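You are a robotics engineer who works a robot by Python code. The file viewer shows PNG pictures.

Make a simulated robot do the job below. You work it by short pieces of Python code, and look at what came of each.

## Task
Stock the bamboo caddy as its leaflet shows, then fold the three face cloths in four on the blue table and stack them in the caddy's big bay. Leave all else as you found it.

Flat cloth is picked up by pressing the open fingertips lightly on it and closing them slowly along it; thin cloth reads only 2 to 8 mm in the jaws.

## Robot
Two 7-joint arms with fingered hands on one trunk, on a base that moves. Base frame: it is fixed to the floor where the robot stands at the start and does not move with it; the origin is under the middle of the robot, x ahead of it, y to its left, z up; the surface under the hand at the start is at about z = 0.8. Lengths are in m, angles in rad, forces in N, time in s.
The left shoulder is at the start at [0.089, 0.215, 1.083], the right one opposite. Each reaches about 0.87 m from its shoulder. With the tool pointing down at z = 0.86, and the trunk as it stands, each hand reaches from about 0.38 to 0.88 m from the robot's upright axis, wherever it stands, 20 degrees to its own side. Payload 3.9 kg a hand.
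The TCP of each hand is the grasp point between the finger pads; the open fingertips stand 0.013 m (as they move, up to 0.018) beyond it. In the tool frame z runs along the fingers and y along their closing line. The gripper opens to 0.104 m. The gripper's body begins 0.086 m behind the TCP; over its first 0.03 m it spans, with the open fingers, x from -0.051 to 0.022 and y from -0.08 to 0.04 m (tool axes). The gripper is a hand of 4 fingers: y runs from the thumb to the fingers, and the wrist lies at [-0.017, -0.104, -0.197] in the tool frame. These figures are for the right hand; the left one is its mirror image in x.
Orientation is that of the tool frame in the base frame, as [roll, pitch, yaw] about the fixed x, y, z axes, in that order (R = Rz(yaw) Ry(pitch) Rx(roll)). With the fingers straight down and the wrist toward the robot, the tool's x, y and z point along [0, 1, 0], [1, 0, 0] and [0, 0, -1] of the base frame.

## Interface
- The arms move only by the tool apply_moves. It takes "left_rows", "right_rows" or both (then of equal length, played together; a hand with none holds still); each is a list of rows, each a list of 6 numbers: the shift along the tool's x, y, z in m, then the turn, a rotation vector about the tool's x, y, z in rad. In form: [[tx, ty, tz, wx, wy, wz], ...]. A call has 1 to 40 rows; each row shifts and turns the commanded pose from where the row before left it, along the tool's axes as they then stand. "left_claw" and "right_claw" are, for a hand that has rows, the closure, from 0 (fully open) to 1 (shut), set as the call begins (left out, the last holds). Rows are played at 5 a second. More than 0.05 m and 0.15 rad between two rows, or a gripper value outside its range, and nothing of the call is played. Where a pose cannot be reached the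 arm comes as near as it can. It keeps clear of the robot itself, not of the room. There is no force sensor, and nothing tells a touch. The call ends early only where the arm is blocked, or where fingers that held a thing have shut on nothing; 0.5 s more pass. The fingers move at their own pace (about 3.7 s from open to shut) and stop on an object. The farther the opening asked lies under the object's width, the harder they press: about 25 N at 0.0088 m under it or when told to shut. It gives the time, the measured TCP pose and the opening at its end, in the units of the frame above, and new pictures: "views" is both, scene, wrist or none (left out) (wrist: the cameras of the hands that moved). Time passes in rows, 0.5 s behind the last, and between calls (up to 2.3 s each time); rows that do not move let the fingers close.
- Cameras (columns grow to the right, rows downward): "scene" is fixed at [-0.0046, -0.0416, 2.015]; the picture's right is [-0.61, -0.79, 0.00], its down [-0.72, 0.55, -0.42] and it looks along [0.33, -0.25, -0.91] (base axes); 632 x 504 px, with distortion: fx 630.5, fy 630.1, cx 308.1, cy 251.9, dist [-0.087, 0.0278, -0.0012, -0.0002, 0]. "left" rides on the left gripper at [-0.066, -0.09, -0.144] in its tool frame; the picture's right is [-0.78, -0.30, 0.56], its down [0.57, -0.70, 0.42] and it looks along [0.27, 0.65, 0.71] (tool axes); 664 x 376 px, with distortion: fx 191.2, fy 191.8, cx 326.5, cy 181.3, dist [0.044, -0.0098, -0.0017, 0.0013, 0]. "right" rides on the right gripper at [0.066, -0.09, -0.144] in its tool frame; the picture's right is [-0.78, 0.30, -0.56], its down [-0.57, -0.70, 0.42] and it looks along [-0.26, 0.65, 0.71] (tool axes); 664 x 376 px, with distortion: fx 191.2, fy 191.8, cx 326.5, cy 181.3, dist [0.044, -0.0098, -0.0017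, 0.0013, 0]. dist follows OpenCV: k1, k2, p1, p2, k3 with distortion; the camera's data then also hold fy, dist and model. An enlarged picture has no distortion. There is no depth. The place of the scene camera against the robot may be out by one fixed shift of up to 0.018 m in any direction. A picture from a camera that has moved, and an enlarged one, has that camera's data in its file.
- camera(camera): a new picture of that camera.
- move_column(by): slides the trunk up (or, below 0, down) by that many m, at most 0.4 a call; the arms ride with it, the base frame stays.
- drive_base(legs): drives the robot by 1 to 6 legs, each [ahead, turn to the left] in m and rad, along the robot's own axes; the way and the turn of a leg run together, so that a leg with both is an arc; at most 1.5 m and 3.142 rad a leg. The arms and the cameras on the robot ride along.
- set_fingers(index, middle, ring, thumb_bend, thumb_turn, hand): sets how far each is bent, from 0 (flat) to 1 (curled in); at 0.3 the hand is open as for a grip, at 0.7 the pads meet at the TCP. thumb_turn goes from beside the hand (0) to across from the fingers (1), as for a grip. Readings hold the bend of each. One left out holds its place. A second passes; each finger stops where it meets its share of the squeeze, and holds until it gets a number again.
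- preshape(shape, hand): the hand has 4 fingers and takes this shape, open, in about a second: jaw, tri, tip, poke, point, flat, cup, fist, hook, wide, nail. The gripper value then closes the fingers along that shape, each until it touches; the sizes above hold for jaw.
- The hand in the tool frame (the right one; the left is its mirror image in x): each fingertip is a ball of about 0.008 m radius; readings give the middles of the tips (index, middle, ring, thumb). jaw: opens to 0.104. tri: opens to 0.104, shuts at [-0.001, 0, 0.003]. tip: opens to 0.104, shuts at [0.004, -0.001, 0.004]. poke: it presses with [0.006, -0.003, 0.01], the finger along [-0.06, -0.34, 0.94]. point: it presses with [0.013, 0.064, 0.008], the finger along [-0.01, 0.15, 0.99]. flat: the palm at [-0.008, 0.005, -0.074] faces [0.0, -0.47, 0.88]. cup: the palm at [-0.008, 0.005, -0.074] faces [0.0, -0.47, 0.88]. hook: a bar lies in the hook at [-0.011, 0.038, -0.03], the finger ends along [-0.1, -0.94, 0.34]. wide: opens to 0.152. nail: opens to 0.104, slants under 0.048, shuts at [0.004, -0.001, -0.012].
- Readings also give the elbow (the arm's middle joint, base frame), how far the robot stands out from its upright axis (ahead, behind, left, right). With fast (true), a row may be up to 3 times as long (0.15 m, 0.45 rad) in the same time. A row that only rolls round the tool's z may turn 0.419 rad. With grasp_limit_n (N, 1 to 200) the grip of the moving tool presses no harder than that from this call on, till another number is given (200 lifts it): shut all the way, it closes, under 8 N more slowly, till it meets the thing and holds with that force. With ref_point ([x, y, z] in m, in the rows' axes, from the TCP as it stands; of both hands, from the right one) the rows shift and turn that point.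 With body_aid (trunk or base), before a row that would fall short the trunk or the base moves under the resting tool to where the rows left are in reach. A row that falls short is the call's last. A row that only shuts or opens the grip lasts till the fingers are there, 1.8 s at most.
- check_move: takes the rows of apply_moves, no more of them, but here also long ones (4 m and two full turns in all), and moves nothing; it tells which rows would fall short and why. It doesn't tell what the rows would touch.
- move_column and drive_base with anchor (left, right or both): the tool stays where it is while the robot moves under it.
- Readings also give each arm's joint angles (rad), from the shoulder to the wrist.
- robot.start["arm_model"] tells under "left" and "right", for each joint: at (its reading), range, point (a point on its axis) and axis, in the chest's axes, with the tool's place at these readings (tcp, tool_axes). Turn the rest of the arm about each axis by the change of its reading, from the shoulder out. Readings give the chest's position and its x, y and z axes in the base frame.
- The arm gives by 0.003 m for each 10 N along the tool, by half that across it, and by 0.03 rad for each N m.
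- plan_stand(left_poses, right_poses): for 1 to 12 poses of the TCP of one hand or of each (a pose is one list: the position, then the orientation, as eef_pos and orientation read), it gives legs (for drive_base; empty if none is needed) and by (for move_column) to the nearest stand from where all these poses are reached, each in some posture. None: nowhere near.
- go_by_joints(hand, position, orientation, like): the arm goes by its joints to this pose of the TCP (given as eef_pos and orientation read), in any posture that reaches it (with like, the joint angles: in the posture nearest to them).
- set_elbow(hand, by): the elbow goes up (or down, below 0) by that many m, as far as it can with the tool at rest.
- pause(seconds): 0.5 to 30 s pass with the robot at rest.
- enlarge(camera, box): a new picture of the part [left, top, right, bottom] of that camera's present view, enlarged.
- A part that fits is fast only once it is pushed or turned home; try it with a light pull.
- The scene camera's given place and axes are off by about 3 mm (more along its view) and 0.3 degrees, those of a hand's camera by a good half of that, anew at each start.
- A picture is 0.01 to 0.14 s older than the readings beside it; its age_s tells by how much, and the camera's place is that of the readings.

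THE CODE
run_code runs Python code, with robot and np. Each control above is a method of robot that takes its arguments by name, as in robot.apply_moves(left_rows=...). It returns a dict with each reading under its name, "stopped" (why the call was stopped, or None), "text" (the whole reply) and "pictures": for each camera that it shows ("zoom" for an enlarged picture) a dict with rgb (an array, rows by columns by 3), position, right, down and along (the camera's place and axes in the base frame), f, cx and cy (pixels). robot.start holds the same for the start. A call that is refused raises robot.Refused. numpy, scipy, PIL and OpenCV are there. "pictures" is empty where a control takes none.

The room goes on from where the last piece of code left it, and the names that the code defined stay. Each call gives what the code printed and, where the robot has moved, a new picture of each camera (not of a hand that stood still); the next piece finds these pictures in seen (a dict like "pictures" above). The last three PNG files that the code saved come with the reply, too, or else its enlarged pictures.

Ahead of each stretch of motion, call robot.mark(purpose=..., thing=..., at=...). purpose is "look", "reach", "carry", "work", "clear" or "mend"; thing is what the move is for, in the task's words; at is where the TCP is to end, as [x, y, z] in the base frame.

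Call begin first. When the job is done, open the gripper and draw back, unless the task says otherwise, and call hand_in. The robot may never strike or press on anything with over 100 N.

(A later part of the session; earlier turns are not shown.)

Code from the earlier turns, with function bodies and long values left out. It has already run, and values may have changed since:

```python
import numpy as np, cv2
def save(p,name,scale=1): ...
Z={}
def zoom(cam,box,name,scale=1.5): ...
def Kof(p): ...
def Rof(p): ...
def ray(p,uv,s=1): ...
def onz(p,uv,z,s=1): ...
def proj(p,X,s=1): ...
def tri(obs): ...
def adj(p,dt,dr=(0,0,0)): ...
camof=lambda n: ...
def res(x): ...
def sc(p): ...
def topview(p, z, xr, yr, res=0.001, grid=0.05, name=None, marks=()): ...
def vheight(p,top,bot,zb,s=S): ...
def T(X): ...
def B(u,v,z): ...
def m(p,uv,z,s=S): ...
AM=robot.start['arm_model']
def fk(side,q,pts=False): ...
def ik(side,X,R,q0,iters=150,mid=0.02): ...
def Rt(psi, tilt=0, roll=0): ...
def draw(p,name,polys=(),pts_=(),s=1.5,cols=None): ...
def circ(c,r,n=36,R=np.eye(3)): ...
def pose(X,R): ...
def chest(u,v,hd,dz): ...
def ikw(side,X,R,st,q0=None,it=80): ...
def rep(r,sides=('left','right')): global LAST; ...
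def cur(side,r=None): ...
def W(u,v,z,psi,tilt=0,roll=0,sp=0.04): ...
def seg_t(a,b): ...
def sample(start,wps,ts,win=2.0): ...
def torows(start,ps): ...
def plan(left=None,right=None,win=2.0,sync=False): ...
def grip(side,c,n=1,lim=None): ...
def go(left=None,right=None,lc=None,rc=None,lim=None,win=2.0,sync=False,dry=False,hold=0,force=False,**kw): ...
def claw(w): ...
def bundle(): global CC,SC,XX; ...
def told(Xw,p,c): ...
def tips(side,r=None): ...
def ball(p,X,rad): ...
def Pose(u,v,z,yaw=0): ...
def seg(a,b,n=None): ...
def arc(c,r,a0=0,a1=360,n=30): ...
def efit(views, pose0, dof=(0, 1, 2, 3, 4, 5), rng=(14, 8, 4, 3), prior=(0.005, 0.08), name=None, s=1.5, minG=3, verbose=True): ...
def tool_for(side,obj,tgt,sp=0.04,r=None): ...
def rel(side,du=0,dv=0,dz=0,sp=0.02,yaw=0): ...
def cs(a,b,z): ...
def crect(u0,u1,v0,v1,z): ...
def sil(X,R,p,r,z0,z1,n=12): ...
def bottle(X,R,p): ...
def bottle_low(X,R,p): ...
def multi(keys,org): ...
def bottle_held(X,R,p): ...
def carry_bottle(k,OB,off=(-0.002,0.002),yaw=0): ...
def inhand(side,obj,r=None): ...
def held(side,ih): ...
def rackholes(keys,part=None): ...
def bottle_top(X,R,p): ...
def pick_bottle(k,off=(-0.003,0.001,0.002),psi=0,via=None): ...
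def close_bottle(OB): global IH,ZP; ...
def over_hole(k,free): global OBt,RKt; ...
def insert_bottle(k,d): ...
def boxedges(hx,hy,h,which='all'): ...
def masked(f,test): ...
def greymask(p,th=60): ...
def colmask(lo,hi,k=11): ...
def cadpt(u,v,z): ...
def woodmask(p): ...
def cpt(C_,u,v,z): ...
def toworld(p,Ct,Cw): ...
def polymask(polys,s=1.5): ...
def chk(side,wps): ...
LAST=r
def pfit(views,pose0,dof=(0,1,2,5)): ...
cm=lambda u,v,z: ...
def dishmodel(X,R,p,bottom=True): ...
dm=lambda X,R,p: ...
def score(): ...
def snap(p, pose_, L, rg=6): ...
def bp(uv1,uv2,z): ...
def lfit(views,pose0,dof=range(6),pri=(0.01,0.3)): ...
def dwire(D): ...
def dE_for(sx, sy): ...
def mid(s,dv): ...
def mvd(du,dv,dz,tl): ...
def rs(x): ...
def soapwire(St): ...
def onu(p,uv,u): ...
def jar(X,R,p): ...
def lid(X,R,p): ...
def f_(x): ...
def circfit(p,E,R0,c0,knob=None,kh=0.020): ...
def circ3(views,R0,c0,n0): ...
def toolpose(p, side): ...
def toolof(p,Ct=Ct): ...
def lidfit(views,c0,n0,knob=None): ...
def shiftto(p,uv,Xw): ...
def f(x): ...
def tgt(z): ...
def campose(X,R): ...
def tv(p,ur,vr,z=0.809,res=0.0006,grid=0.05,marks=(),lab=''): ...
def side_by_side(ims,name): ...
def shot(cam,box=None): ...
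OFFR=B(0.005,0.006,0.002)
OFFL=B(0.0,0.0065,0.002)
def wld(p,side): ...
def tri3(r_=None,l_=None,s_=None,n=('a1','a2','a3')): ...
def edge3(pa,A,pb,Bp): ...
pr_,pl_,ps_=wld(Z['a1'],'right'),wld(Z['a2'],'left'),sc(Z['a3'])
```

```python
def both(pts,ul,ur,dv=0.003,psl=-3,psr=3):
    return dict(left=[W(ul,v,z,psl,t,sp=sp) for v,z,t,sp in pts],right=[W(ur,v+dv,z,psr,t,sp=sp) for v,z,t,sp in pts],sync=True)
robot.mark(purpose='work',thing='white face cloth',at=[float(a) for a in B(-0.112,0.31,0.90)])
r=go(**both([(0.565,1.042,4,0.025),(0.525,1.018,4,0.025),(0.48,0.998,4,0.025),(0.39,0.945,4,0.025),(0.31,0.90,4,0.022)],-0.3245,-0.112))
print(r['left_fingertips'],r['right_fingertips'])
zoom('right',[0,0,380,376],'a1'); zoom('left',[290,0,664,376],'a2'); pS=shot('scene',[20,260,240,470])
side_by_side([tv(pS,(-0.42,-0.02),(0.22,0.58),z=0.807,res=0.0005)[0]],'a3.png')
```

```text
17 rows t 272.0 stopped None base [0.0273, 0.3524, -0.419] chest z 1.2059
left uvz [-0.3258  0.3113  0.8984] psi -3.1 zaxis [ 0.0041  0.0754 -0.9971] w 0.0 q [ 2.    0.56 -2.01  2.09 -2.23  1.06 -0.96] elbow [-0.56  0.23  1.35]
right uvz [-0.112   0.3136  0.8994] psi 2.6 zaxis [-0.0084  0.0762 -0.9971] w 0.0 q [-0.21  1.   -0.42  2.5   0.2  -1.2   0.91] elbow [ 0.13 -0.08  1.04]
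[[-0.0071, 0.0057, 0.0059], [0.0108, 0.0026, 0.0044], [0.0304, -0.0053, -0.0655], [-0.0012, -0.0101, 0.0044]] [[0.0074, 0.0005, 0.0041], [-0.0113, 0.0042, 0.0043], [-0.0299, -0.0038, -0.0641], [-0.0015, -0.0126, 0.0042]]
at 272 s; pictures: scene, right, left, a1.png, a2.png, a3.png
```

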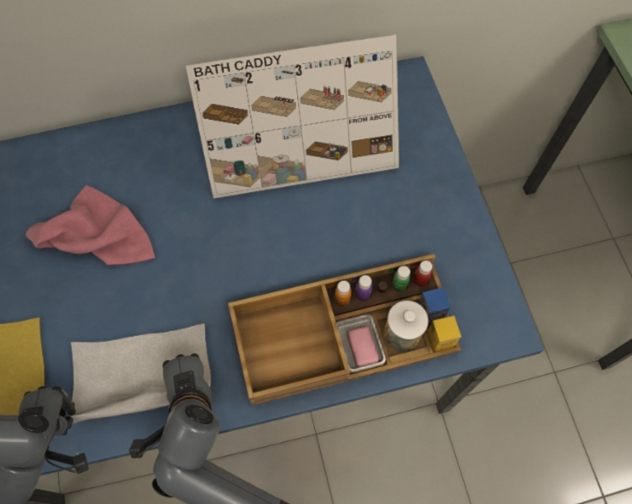

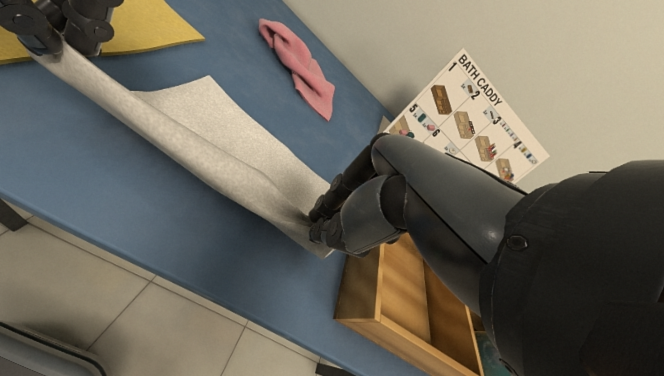

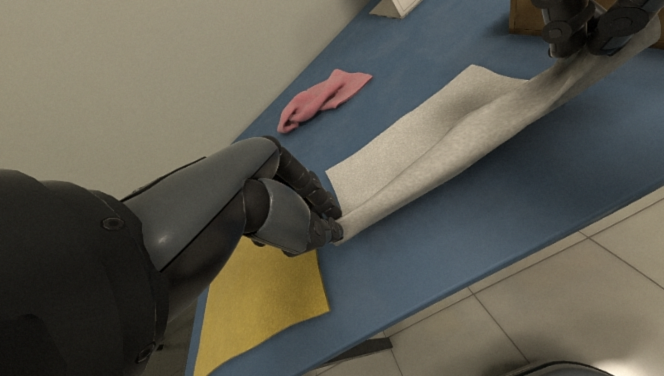

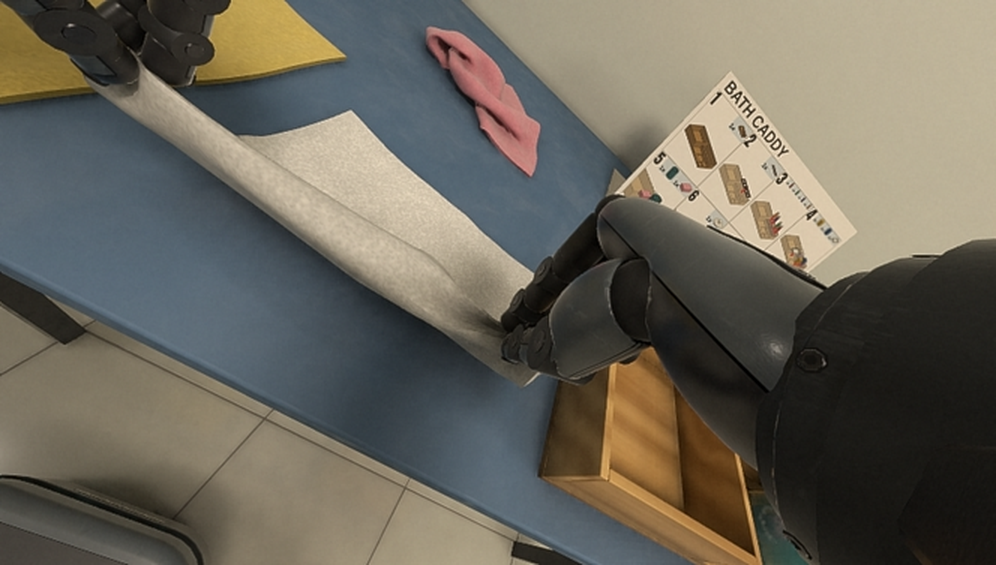

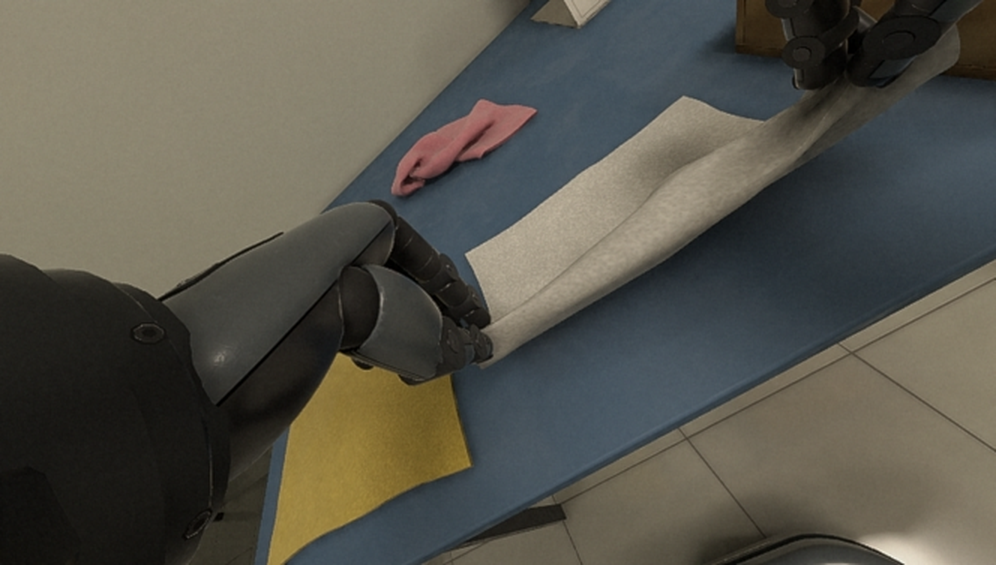

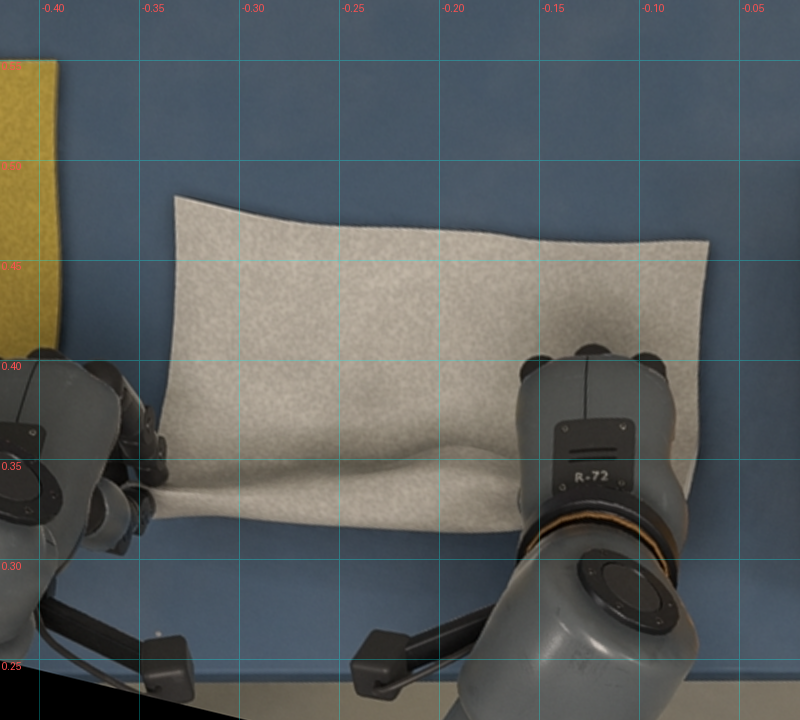

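```python
L_=[W(-0.319,0.35,0.889,-5,10,sp=0.016),W(-0.313,0.40,0.872,-6,18,sp=0.016),W(-0.308,0.438,0.838,-7,25,sp=0.012)]
R_=[W(-0.107,0.338,0.876,1,10,sp=0.016),W(-0.103,0.372,0.862,0,18,sp=0.016),W(-0.1005,0.402,0.838,-1,25,sp=0.012)]
robot.mark(purpose='work',thing='white face cloth',at=[float(a) for a in R_[-1][0]])
r=go(left=L_,right=R_,sync=True)
print(r['left_fingertips'],r['right_fingertips'])
zoom('right',[0,0,380,376],'a1'); zoom('left',[290,0,664,376],'a2'); pS=shot('scene',[20,260,240,470])
side_by_side([tv(pS,(-0.42,-0.02),(0.22,0.58),z=0.812,res=0.0005)[0]],'a3.png')
```

```text
12 rows t 275.2 stopped None base [0.0273, 0.3524, -0.419] chest z 1.2059
left uvz [-0.3079  0.438   0.8383] psi -7.1 zaxis [ 0.0486  0.4164 -0.9079] w 0.0 q [ 1.78  0.35 -2.12  1.74 -2.74  1.15 -0.79] elbow [-0.52  0.26  1.27]
right uvz [-0.1007  0.4022  0.8369] psi -0.7 zaxis [ 0.0138  0.4182 -0.9083] w 0.0 q [-0.21  0.7  -0.5   2.05 -0.41 -0.73  1.08] elbow [ 0.07 -0.08  0.98]
[[-0.0071, 0.0057, 0.0059], [0.0108, 0.0026, 0.0044], [0.0304, -0.0053, -0.0655], [-0.0007, -0.0087, 0.0044]] [[0.0077, 0.0018, 0.0036], [-0.0114, 0.005, 0.0041], [-0.0299, -0.0038, -0.0641], [-0.0024, -0.0121, 0.0044]]
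at 275 s; pictures: scene, right, left, a1.png, a2.png, a3.png
```

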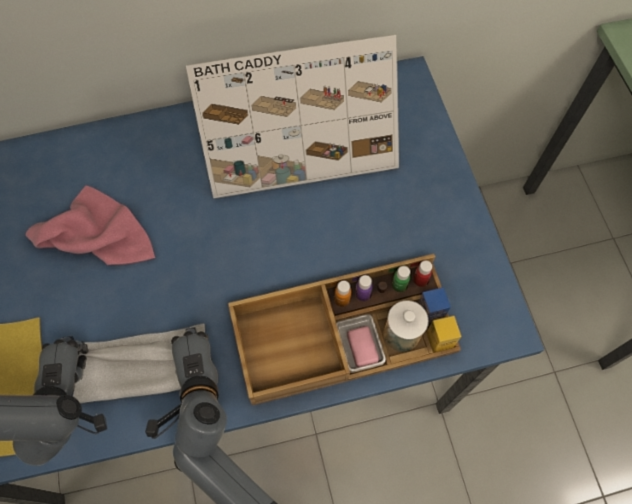

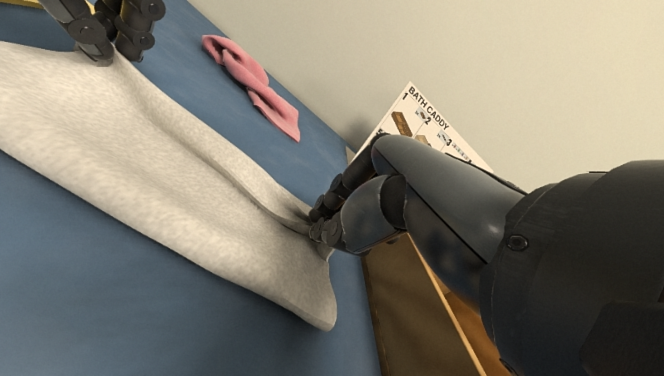

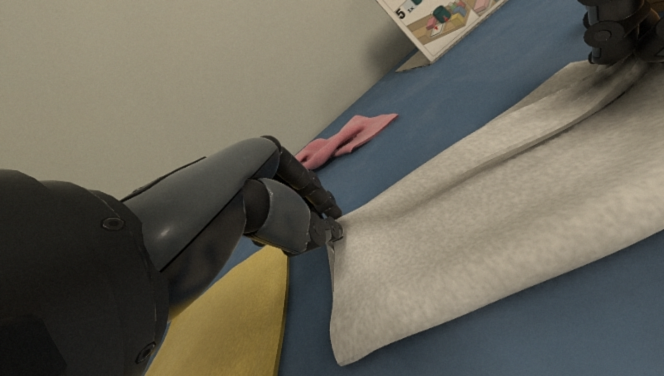

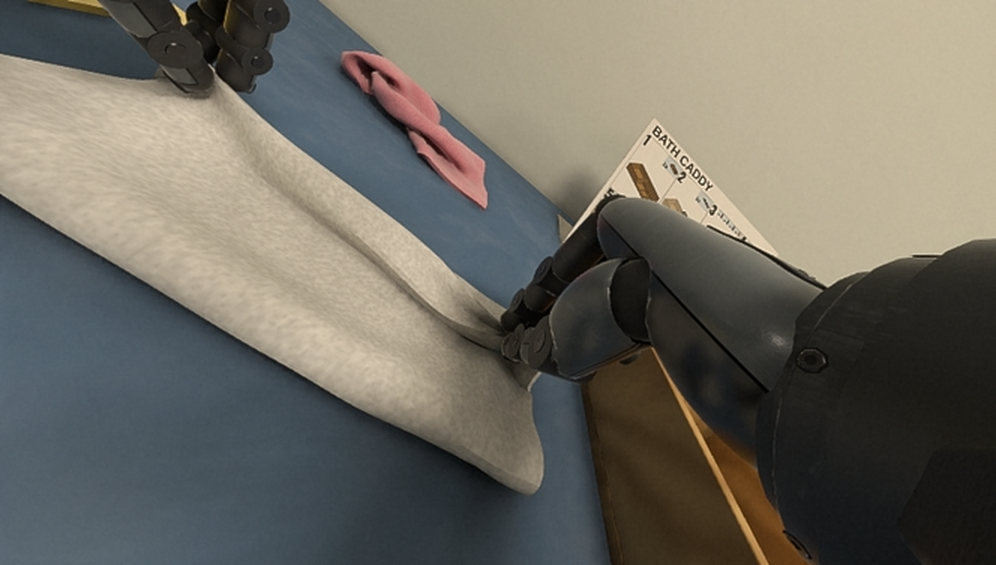

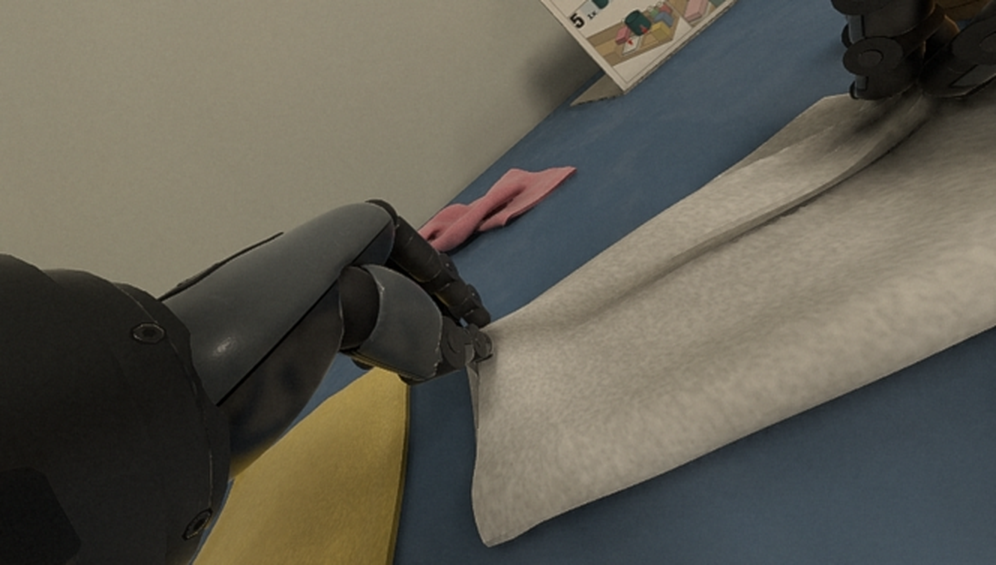

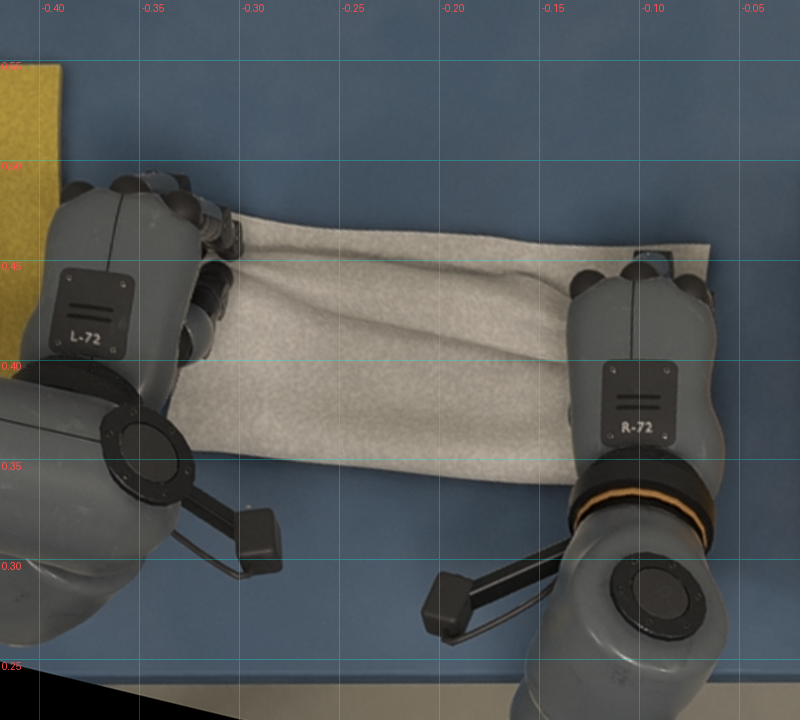

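```python
robot.mark(purpose='clear',thing='white face cloth',at=[float(a) for a in B(-0.09,0.39,0.93)])
r=go(left=[W(-0.308,0.440,0.838,-7,22,sp=0.001)],right=[W(-0.1005,0.405,0.837,-1,22,sp=0.001)],lc=claw(0.05),rc=claw(0.05),sync=True,win=1.0,hold=1)
r=go(left=[W(-0.308,0.437,0.868,-12,15,sp=0.02),W(-0.31,0.43,0.93,-60,0,sp=0.03)],right=[W(-0.10,0.402,0.868,5,15,sp=0.02),W(-0.09,0.385,0.93,55,0,sp=0.03)],sync=True)
zoom('right',[100,60,400,376],'a1'); zoom('left',[270,60,570,376],'a2'); pS=shot('scene',[20,260,240,470])
side_by_side([tv(pS,(-0.42,-0.02),(0.22,0.58),z=0.812,res=0.0005)[0]],'a3.png')
```

```text
5 rows t 276.4 stopped None base [0.0273, 0.3524, -0.419] chest z 1.2059
left uvz [-0.3079  0.4394  0.8384] psi -7.1 zaxis [ 0.0438  0.3782 -0.9247] w 0.0498 q [ 1.79  0.36 -2.12  1.73 -2.69  1.09 -0.83] elbow [-0.53  0.26  1.27]
right uvz [-0.101   0.4044  0.8376] psi -0.9 zaxis [ 0.0028  0.3807 -0.9247] w 0.0498 q [-0.18  0.73 -0.5   2.07 -0.32 -0.77  1.05] elbow [ 0.07 -0.08  0.98]
11 rows t 279.1 stopped None base [0.0273, 0.3524, -0.419] chest z 1.2066
left uvz [-0.3104  0.4304  0.9302] psi -60.1 zaxis [ 0.0001 -0.0034 -1.    ] w 0.05 q [ 2.26  0.38 -2.49  1.58 -2.44 -0.27 -1.4 ] elbow [-0.5  0.2  1.4]
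right uvz [-0.0892  0.3853  0.9304] psi 55.1 zaxis [-0.0035  0.0012 -1.    ] w 0.05 q [ 0.42  1.48 -0.59  2.15  1.59 -0.81 -0.29] elbow [0.17 0.03 1.19]
at 279 s; pictures: scene, right, left, a1.png, a2.png, a3.png
```

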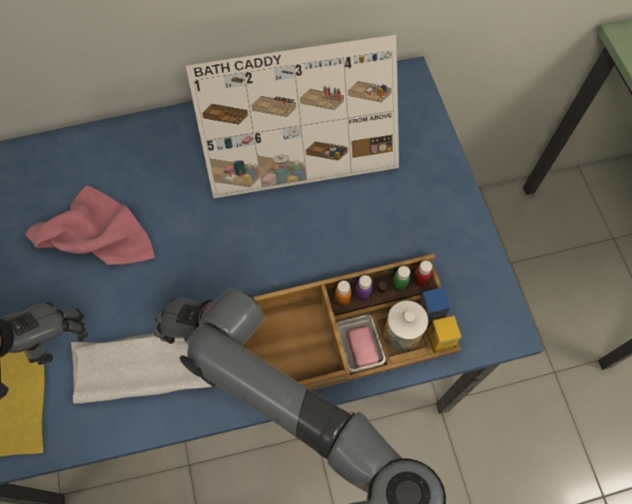

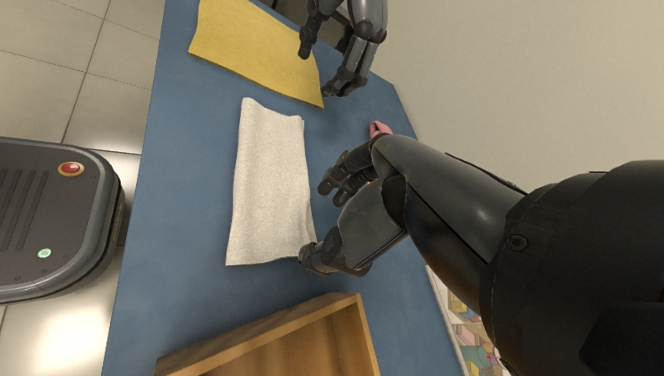

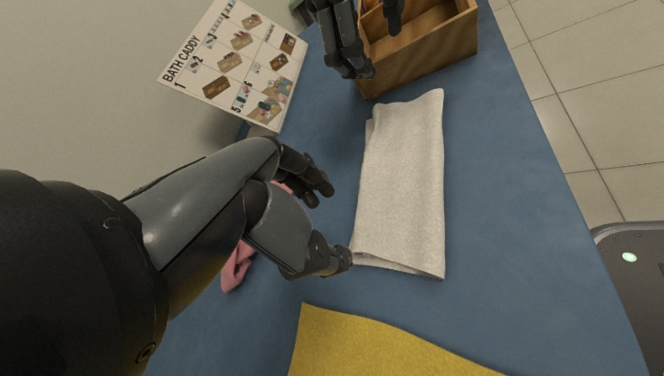

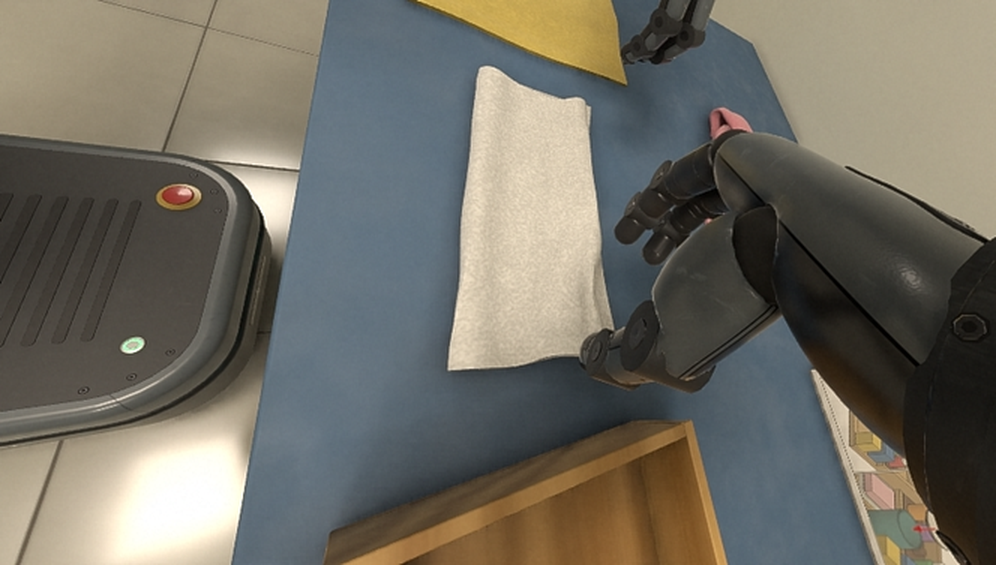

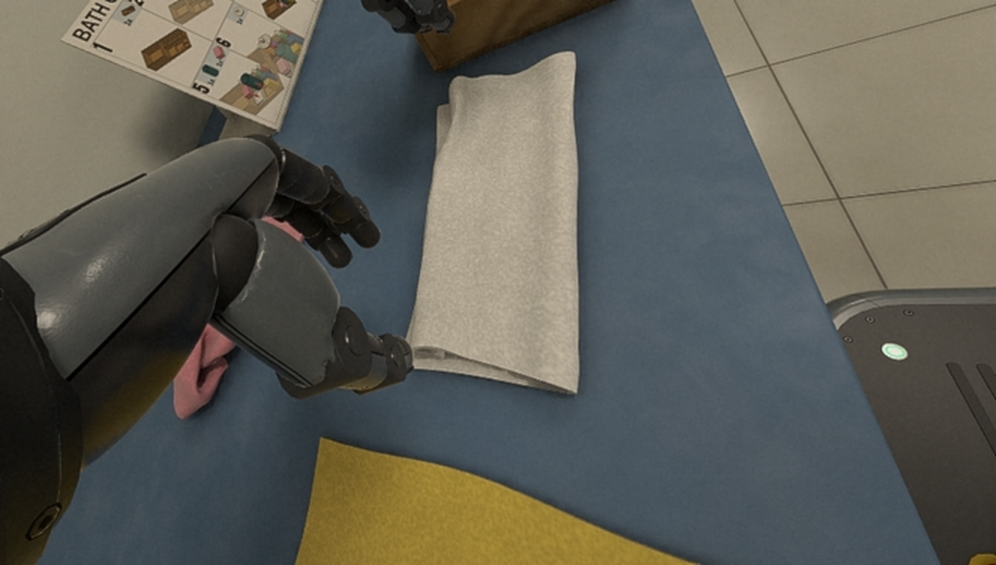

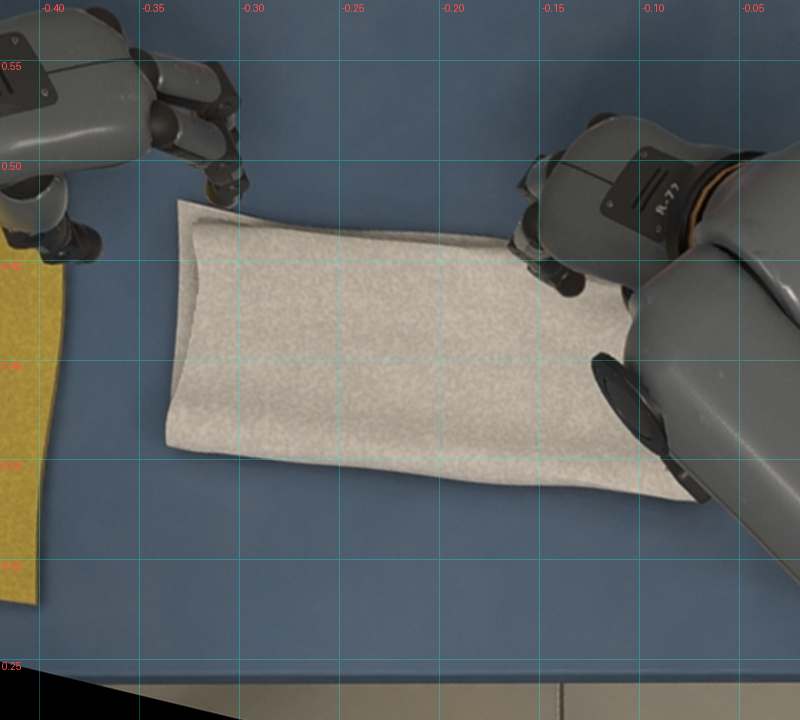

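```python
pR=shot('right',[180,60,380,300]); pL=shot('left',[320,70,480,300])
side_by_side([tv(p,(-0.37,-0.03),(0.30,0.52),z=0.812,res=0.0005,lab=l)[0] for p,l in((pR,'right told'),(pL,'left told'))],'a3.png')
zoom('left',[335,235,405,285],'a1'); zoom('right',[275,215,335,275],'a2')
```

```text
at 279 s; pictures: a3.png, a1.png, a2.png
```

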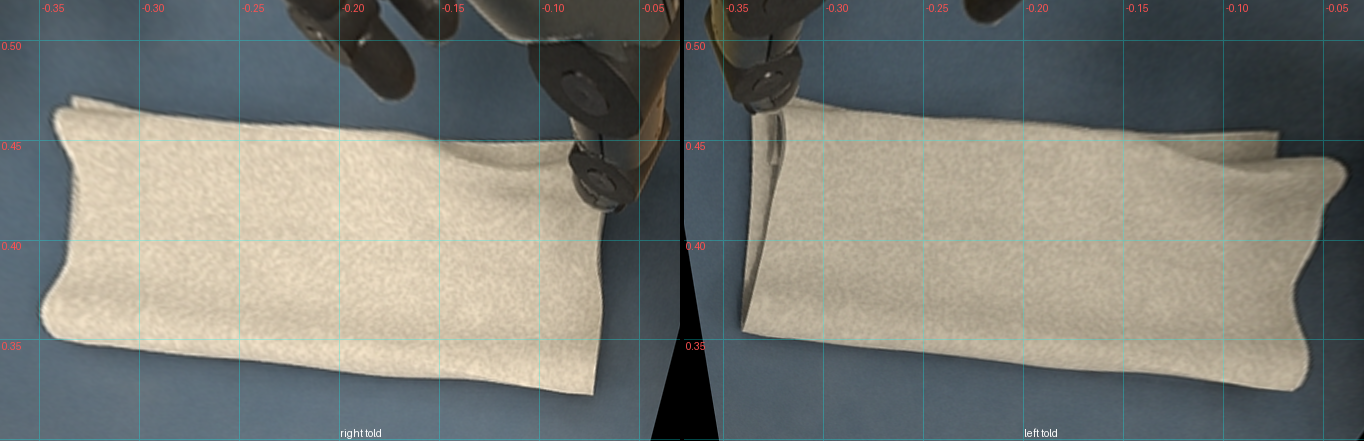

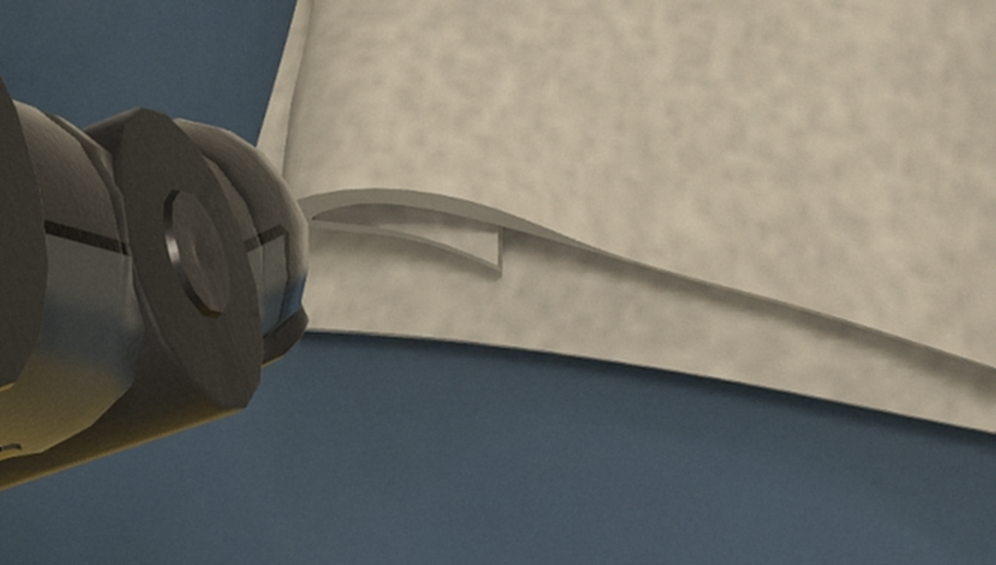

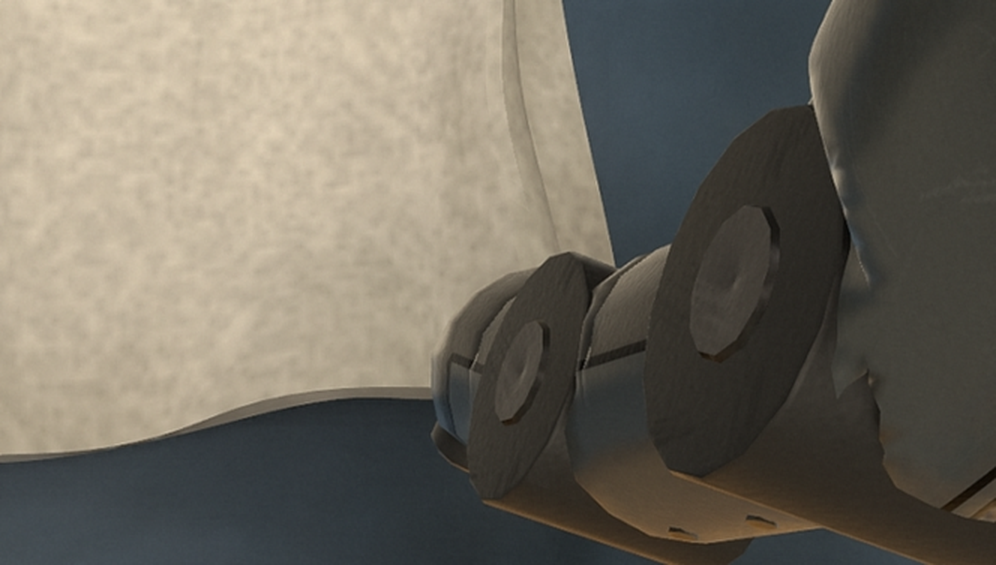

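```python
L_=[W(-0.25,0.455,0.895,-85,1.5,-4,sp=0.03),W(-0.198,0.444,0.855,-95,1.5,-4,sp=0.025),W(-0.198,0.443,0.8195,-95,1.5,-4,sp=0.01)]
R_=[W(-0.16,0.345,0.895,76,1.5,-4,sp=0.03),W(-0.2065,0.3475,0.855,85,1.5,-4,sp=0.025),W(-0.2065,0.3485,0.817,85,1.5,-4,sp=0.01)]
go(left=L_,right=R_,sync=True,dry=True)
print(LAST['text'][LAST['text'].find('left joints allow'):][:200])
st=(-0.3332,-0.1178,-0.1,0.15)
for q0 in ([0.7,0.9,0.7,1.9,-1.4,1.0,0.5],[0.7,0.9,-0.7,1.9,-1.4,1.0,-0.5],LAST['left_joint angles']):
    q,e,Ps=ikw('left',L_[-1][0],L_[-1][1],st,q0); print(np.round(q,2),round(e,4),np.round(Ps[3],2))
print(np.round(AM['left']['axis'],2),np.round(AM['right']['axis'],2),AM['left']['at'],AM['right']['at'])
```

```text
12 rows; CHECK: every row is in reach
left fingertips at the last pose, as now bent (base frame): [[0.46, -0.023, 0.817], [0.479, -0.033, 0.815], [0.519, -0.008, 0.871], [0.501, 0.031, 0.815]]
right fingertips at the last pose, as now bent (base frame): [[0.41, 0.081, 0.812], [0.428, 0.071, 0.814], [0.421, 0.027, 0.872], [0.386, 0.017, 0.812]]
left joints allow a turn about the tool's z of: [1.745, -0.349]
right joints allow a turn about the tool's z of: [2.793, -3.142]
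trunk travel left (down, up): [-0.659, 0.281]
robot x, y, heading: [0.0
[ 1.04  0.11 -0.91  0.6  -1.54  1.11  1.86] 0.0 [-0.51  0.22  1.07]
[ 1.08  0.14 -1.07  0.61 -1.37  1.07  1.86] 0.0 [-0.52  0.23  1.08]
[ 1.76 -0.06 -2.47  0.7  -2.68 -0.83 -1.54] 0.0 [-0.43  0.24  1.22]
[[ 0.   -0.96 -0.3 ]
 [-0.32 -0.28  0.9 ]
 [-0.92 -0.12 -0.36]
 [ 0.37 -0.03 -0.93]
 [-0.44  0.88 -0.2 ]
 [ 0.7   0.47  0.53]
 [-0.6  -0.    0.8 ]] [[ 0.   -0.96  0.3 ]
 [-0.84  0.16  0.51]
 [-0.4  -0.82 -0.41]
 [-0.53 -0.16  0.84]
 [ 0.82  0.19  0.55]
 [ 0.15 -0.98  0.11]
 [ 0.6   0.01 -0.8 ]] [1.89822, 0.52116, -1.25681, 1.18595, -1.81654, 1.47131, -2.06822] [-0.56723, 1.0259, 1.01177, 2.35201, 1.40831, -1.51739, 0.18919]
at 279 s; pictures: scene
```

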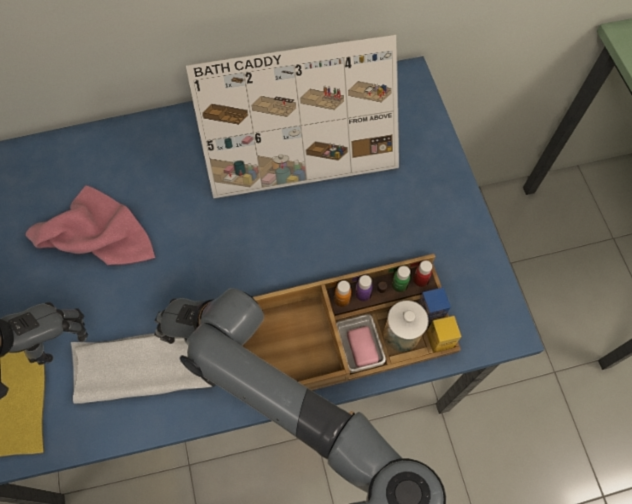

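```python
t=chk('left',L_+[W(-0.14,0.44,0.97,-95,1.5,-4),W(-0.2,0.445,0.92,-95,1.5,-4),W(-0.29,0.45,0.83,-95,1.5,-4)])
if 'every row is in reach' in t:
    robot.mark(purpose='reach',thing='white face cloth',at=[float(a) for a in R_[-1][0]])
    r=go(left=L_[:2],right=R_[:2],sync=True)
    zoom('scene',[60,290,240,440],'a3')
```

```text
every row is in reach
left fingertips at the last pose, as now bent (base frame): [[0.504, 0.058, 0.827], [0.522, 0.048, 0.826], [0.562, 0.073, 0.881], [0.545, 0.112, 0.826]]
8 rows t 281.1 stopped None base [0.0273, 0.3524, -0.419] chest z 1.2066
left uvz [-0.1977  0.4439  0.8546] psi -95.0 zaxis [ 0.0247 -0.0774 -0.9967] w 0.05 q [ 1.83  0.02 -2.37  0.79 -2.78 -0.82 -1.48] elbow [-0.44  0.24  1.25]
right uvz [-0.2068  0.3479  0.8538] psi 85.0 zaxis [-0.014   0.0644 -0.9978] w 0.05 q [ 0.51  1.14 -0.82  2.12  1.46 -0.92 -0.66] elbow [0.13 0.08 1.1 ]
at 281 s; pictures: scene, right, left, a3.png
```

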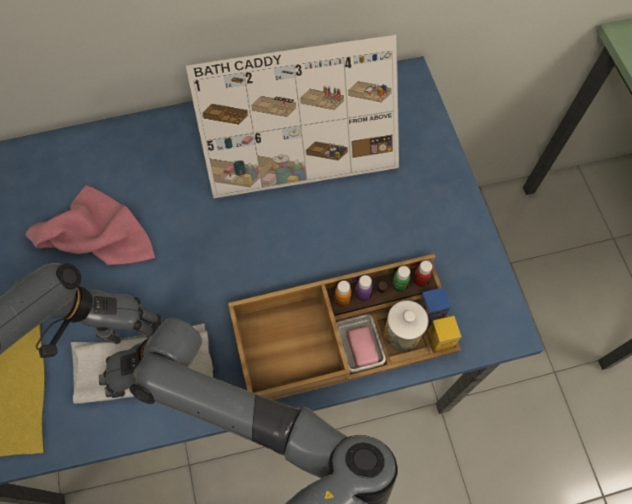

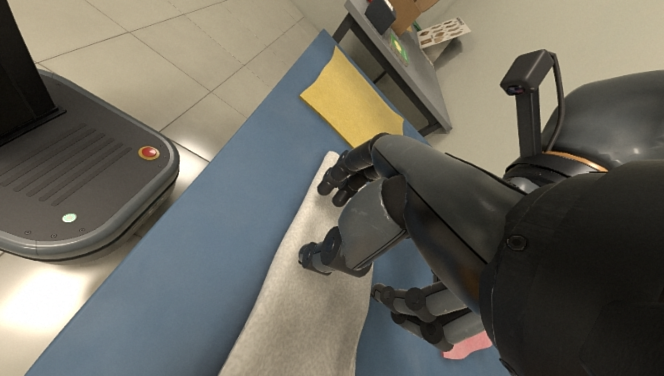

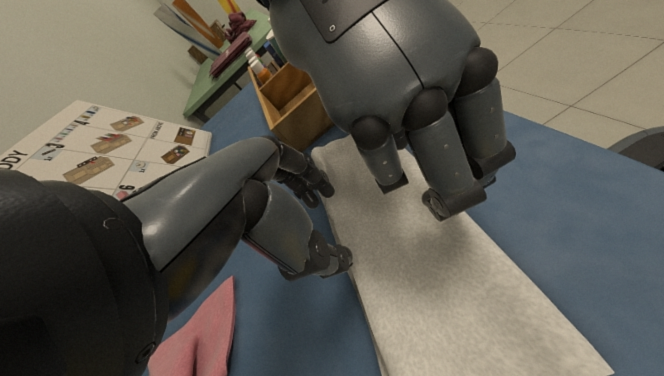

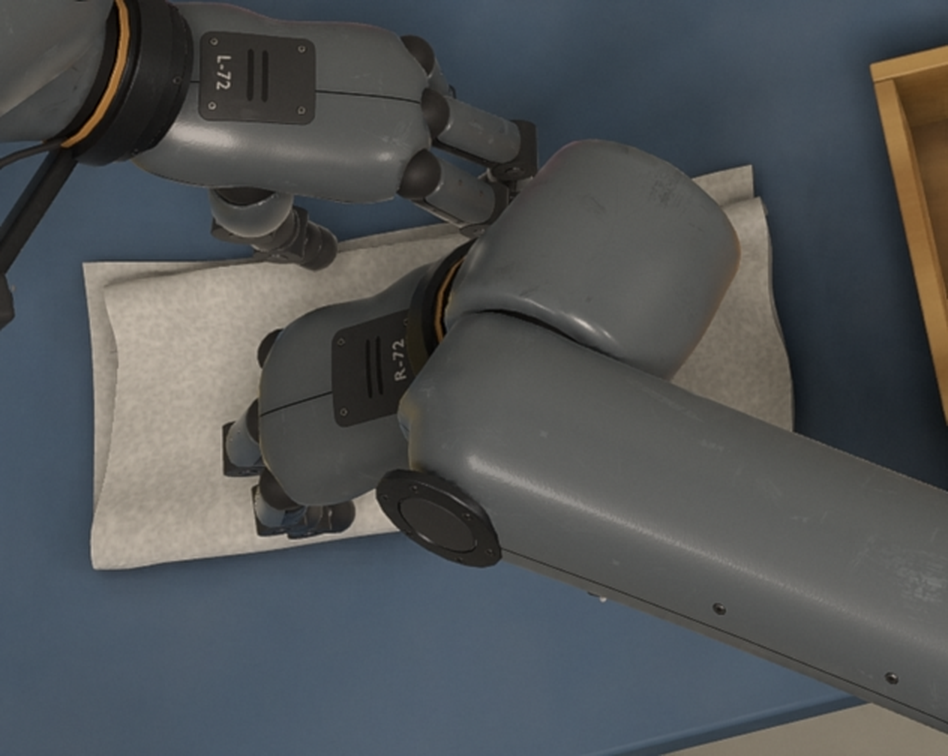

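```python
r=go(left=[W(-0.198,0.443,0.832,-95,1.5,-4,sp=0.018),W(-0.198,0.443,0.8185,-95,1.5,-4,sp=0.007)],right=[W(-0.2065,0.3485,0.831,85,1.5,-4,sp=0.018),W(-0.2065,0.3485,0.817,85,1.5,-4,sp=0.007)],sync=True)
print(r['left_fingertips'],r['right_fingertips'])
zoom('right',[230,130,440,376],'a1'); zoom('left',[270,120,520,330],'a2')
```

```text
6 rows t 282.7 stopped None base [0.0273, 0.3524, -0.419] chest z 1.2067
left uvz [-0.1981  0.4439  0.8201] psi -94.9 zaxis [ 0.017  -0.0647 -0.9978] w 0.05 q [ 1.74 -0.03 -2.38  0.71 -2.81 -0.81 -1.5 ] elbow [-0.43  0.24  1.22]
right uvz [-0.2066  0.3488  0.8184] psi 85.0 zaxis [-0.0198  0.077  -0.9968] w 0.05 q [ 0.48  1.09 -0.86  2.05  1.41 -0.86 -0.72] elbow [0.13 0.08 1.09]
[[-0.0104, 0.0328, 0.0042], [0.011, 0.0329, 0.0047], [0.0297, -0.0069, -0.054], [-0.0006, -0.0339, 0.0034]] [[0.0092, 0.0331, 0.0036], [-0.0108, 0.0331, 0.0038], [-0.0291, -0.007, -0.053], [-0.0007, -0.0342, 0.0036]]
at 283 s; pictures: scene, right, left, a1.png, a2.png
```

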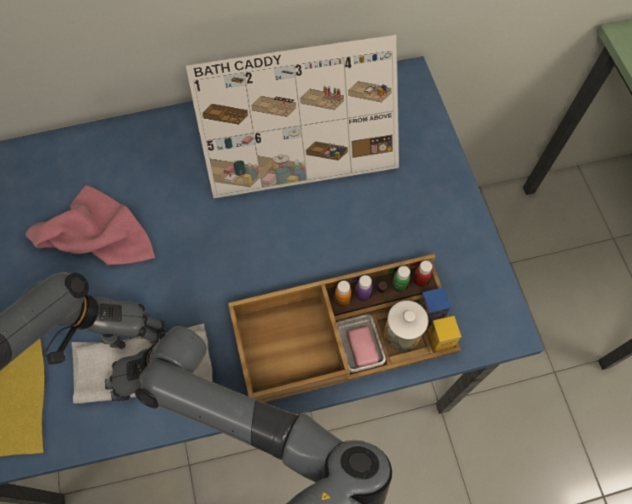

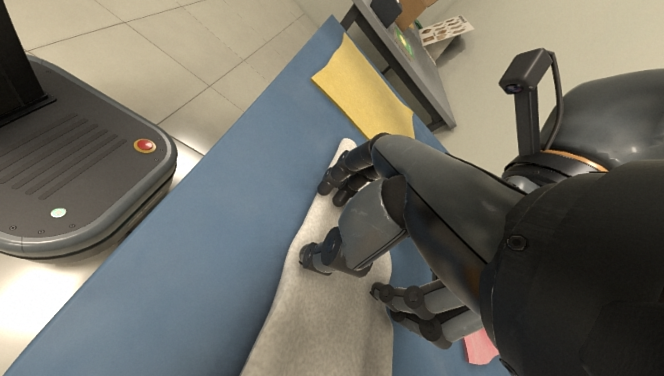

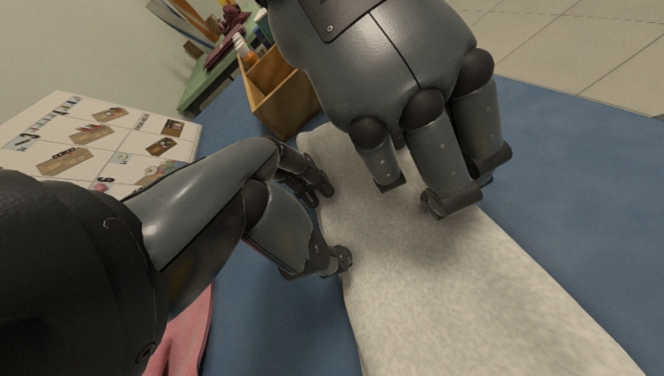

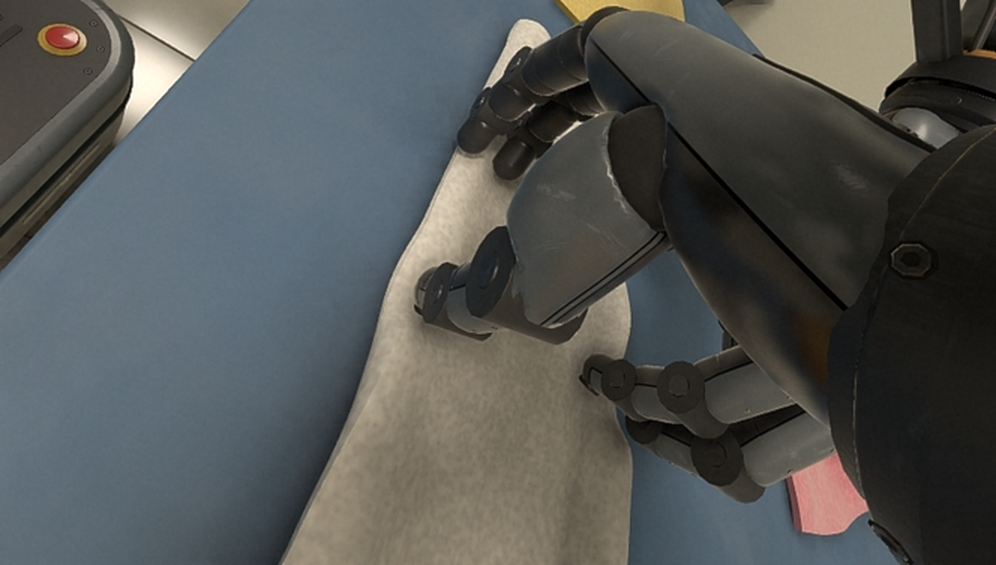

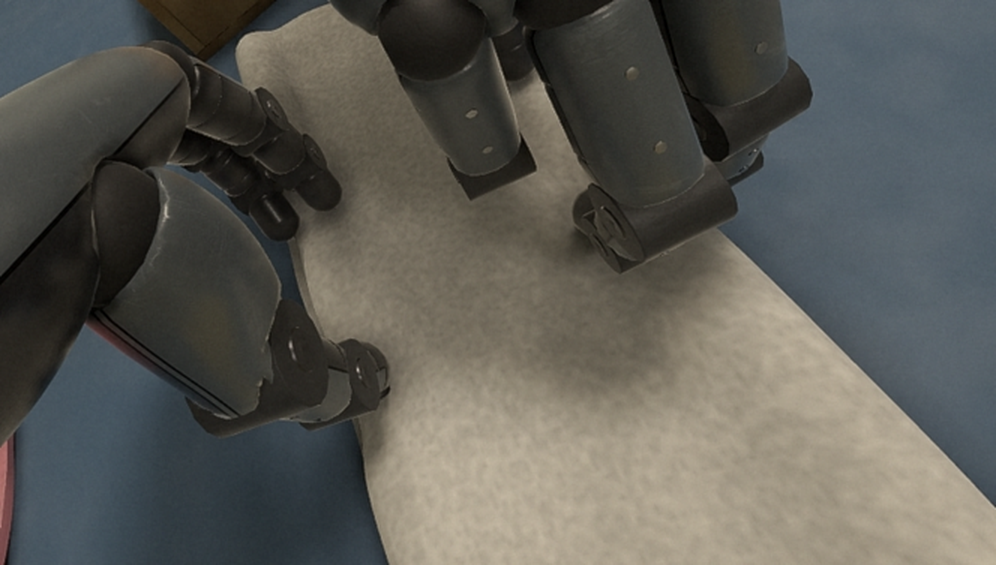

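```python
rows=[[0.]*6]*10
r=robot.apply_moves(left_rows=rows,right_rows=rows,left_claw=1.0,right_claw=1.0); rep(r)
print(r['left_fingertips'],r['right_fingertips'])
robot.mark(purpose='work',thing='white face cloth',at=[float(a) for a in B(-0.2,0.348,0.87)])
r=go(left=[W(-0.198,0.443,0.84,-95,1.5,-4,sp=0.012),W(-0.19,0.443,0.872,-95,1.5,-4,sp=0.018)],right=[W(-0.2065,0.3485,0.84,85,1.5,-4,sp=0.012),W(-0.1985,0.348,0.872,85,1.5,-4,sp=0.018)],sync=True)
print(r['left_fingertips'],r['right_fingertips'])
zoom('right',[200,110,440,376],'a1'); zoom('left',[270,100,560,376],'a2'); zoom('scene',[60,290,240,440],'a3')
```

```text
t 287.0 stopped None base [0.0273, 0.3524, -0.419] chest z 1.2067
left uvz [-0.1978  0.4428  0.8208] psi -94.9 zaxis [ 0.0209 -0.067  -0.9975] w 0.0 q [ 1.74 -0.03 -2.38  0.71 -2.81 -0.81 -1.5 ] elbow [-0.43  0.24  1.22]
right uvz [-0.207   0.3493  0.8198] psi 85.0 zaxis [-0.0206  0.0791 -0.9967] w 0.0 q [ 0.48  1.09 -0.86  2.05  1.41 -0.86 -0.72] elbow [0.13 0.08 1.09]
[[-0.0073, 0.005, 0.0055], [0.0114, 0.0045, 0.0026], [0.0298, -0.0037, -0.064], [-0.0002, -0.0161, 0.0028]] [[0.0073, 0.0063, 0.0057], [-0.0109, 0.0041, 0.0038], [-0.0295, -0.0048, -0.0647], [-0.0013, -0.0144, 0.0032]]
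6 rows t 288.6 stopped None base [0.0273, 0.3524, -0.419] chest z 1.2062
left uvz [-0.1901  0.4428  0.8694] psi -94.9 zaxis [ 0.016  -0.0766 -0.9969] w 0.0 q [ 1.87  0.01 -2.37  0.81 -2.78 -0.83 -1.45] elbow [-0.43  0.23  1.26]
right uvz [-0.1977  0.3479  0.8695] psi 85.0 zaxis [-0.0234  0.0703 -0.9973] w 0.0 q [ 0.52  1.19 -0.79  2.14  1.52 -0.91 -0.68] elbow [0.14 0.08 1.12]
[[-0.0075, 0.0058, 0.0049], [0.0112, 0.0028, 0.0035], [0.0298, -0.0037, -0.064], [-0.0002, -0.0161, 0.0028]] [[0.0073, 0.0063, 0.0057], [-0.0105, 0.0044, 0.0047], [-0.0295, -0.0048, -0.0647], [-0.0013, -0.0144, 0.0032]]
at 289 s; pictures: scene, right, left, a1.png, a2.png, a3.png
```

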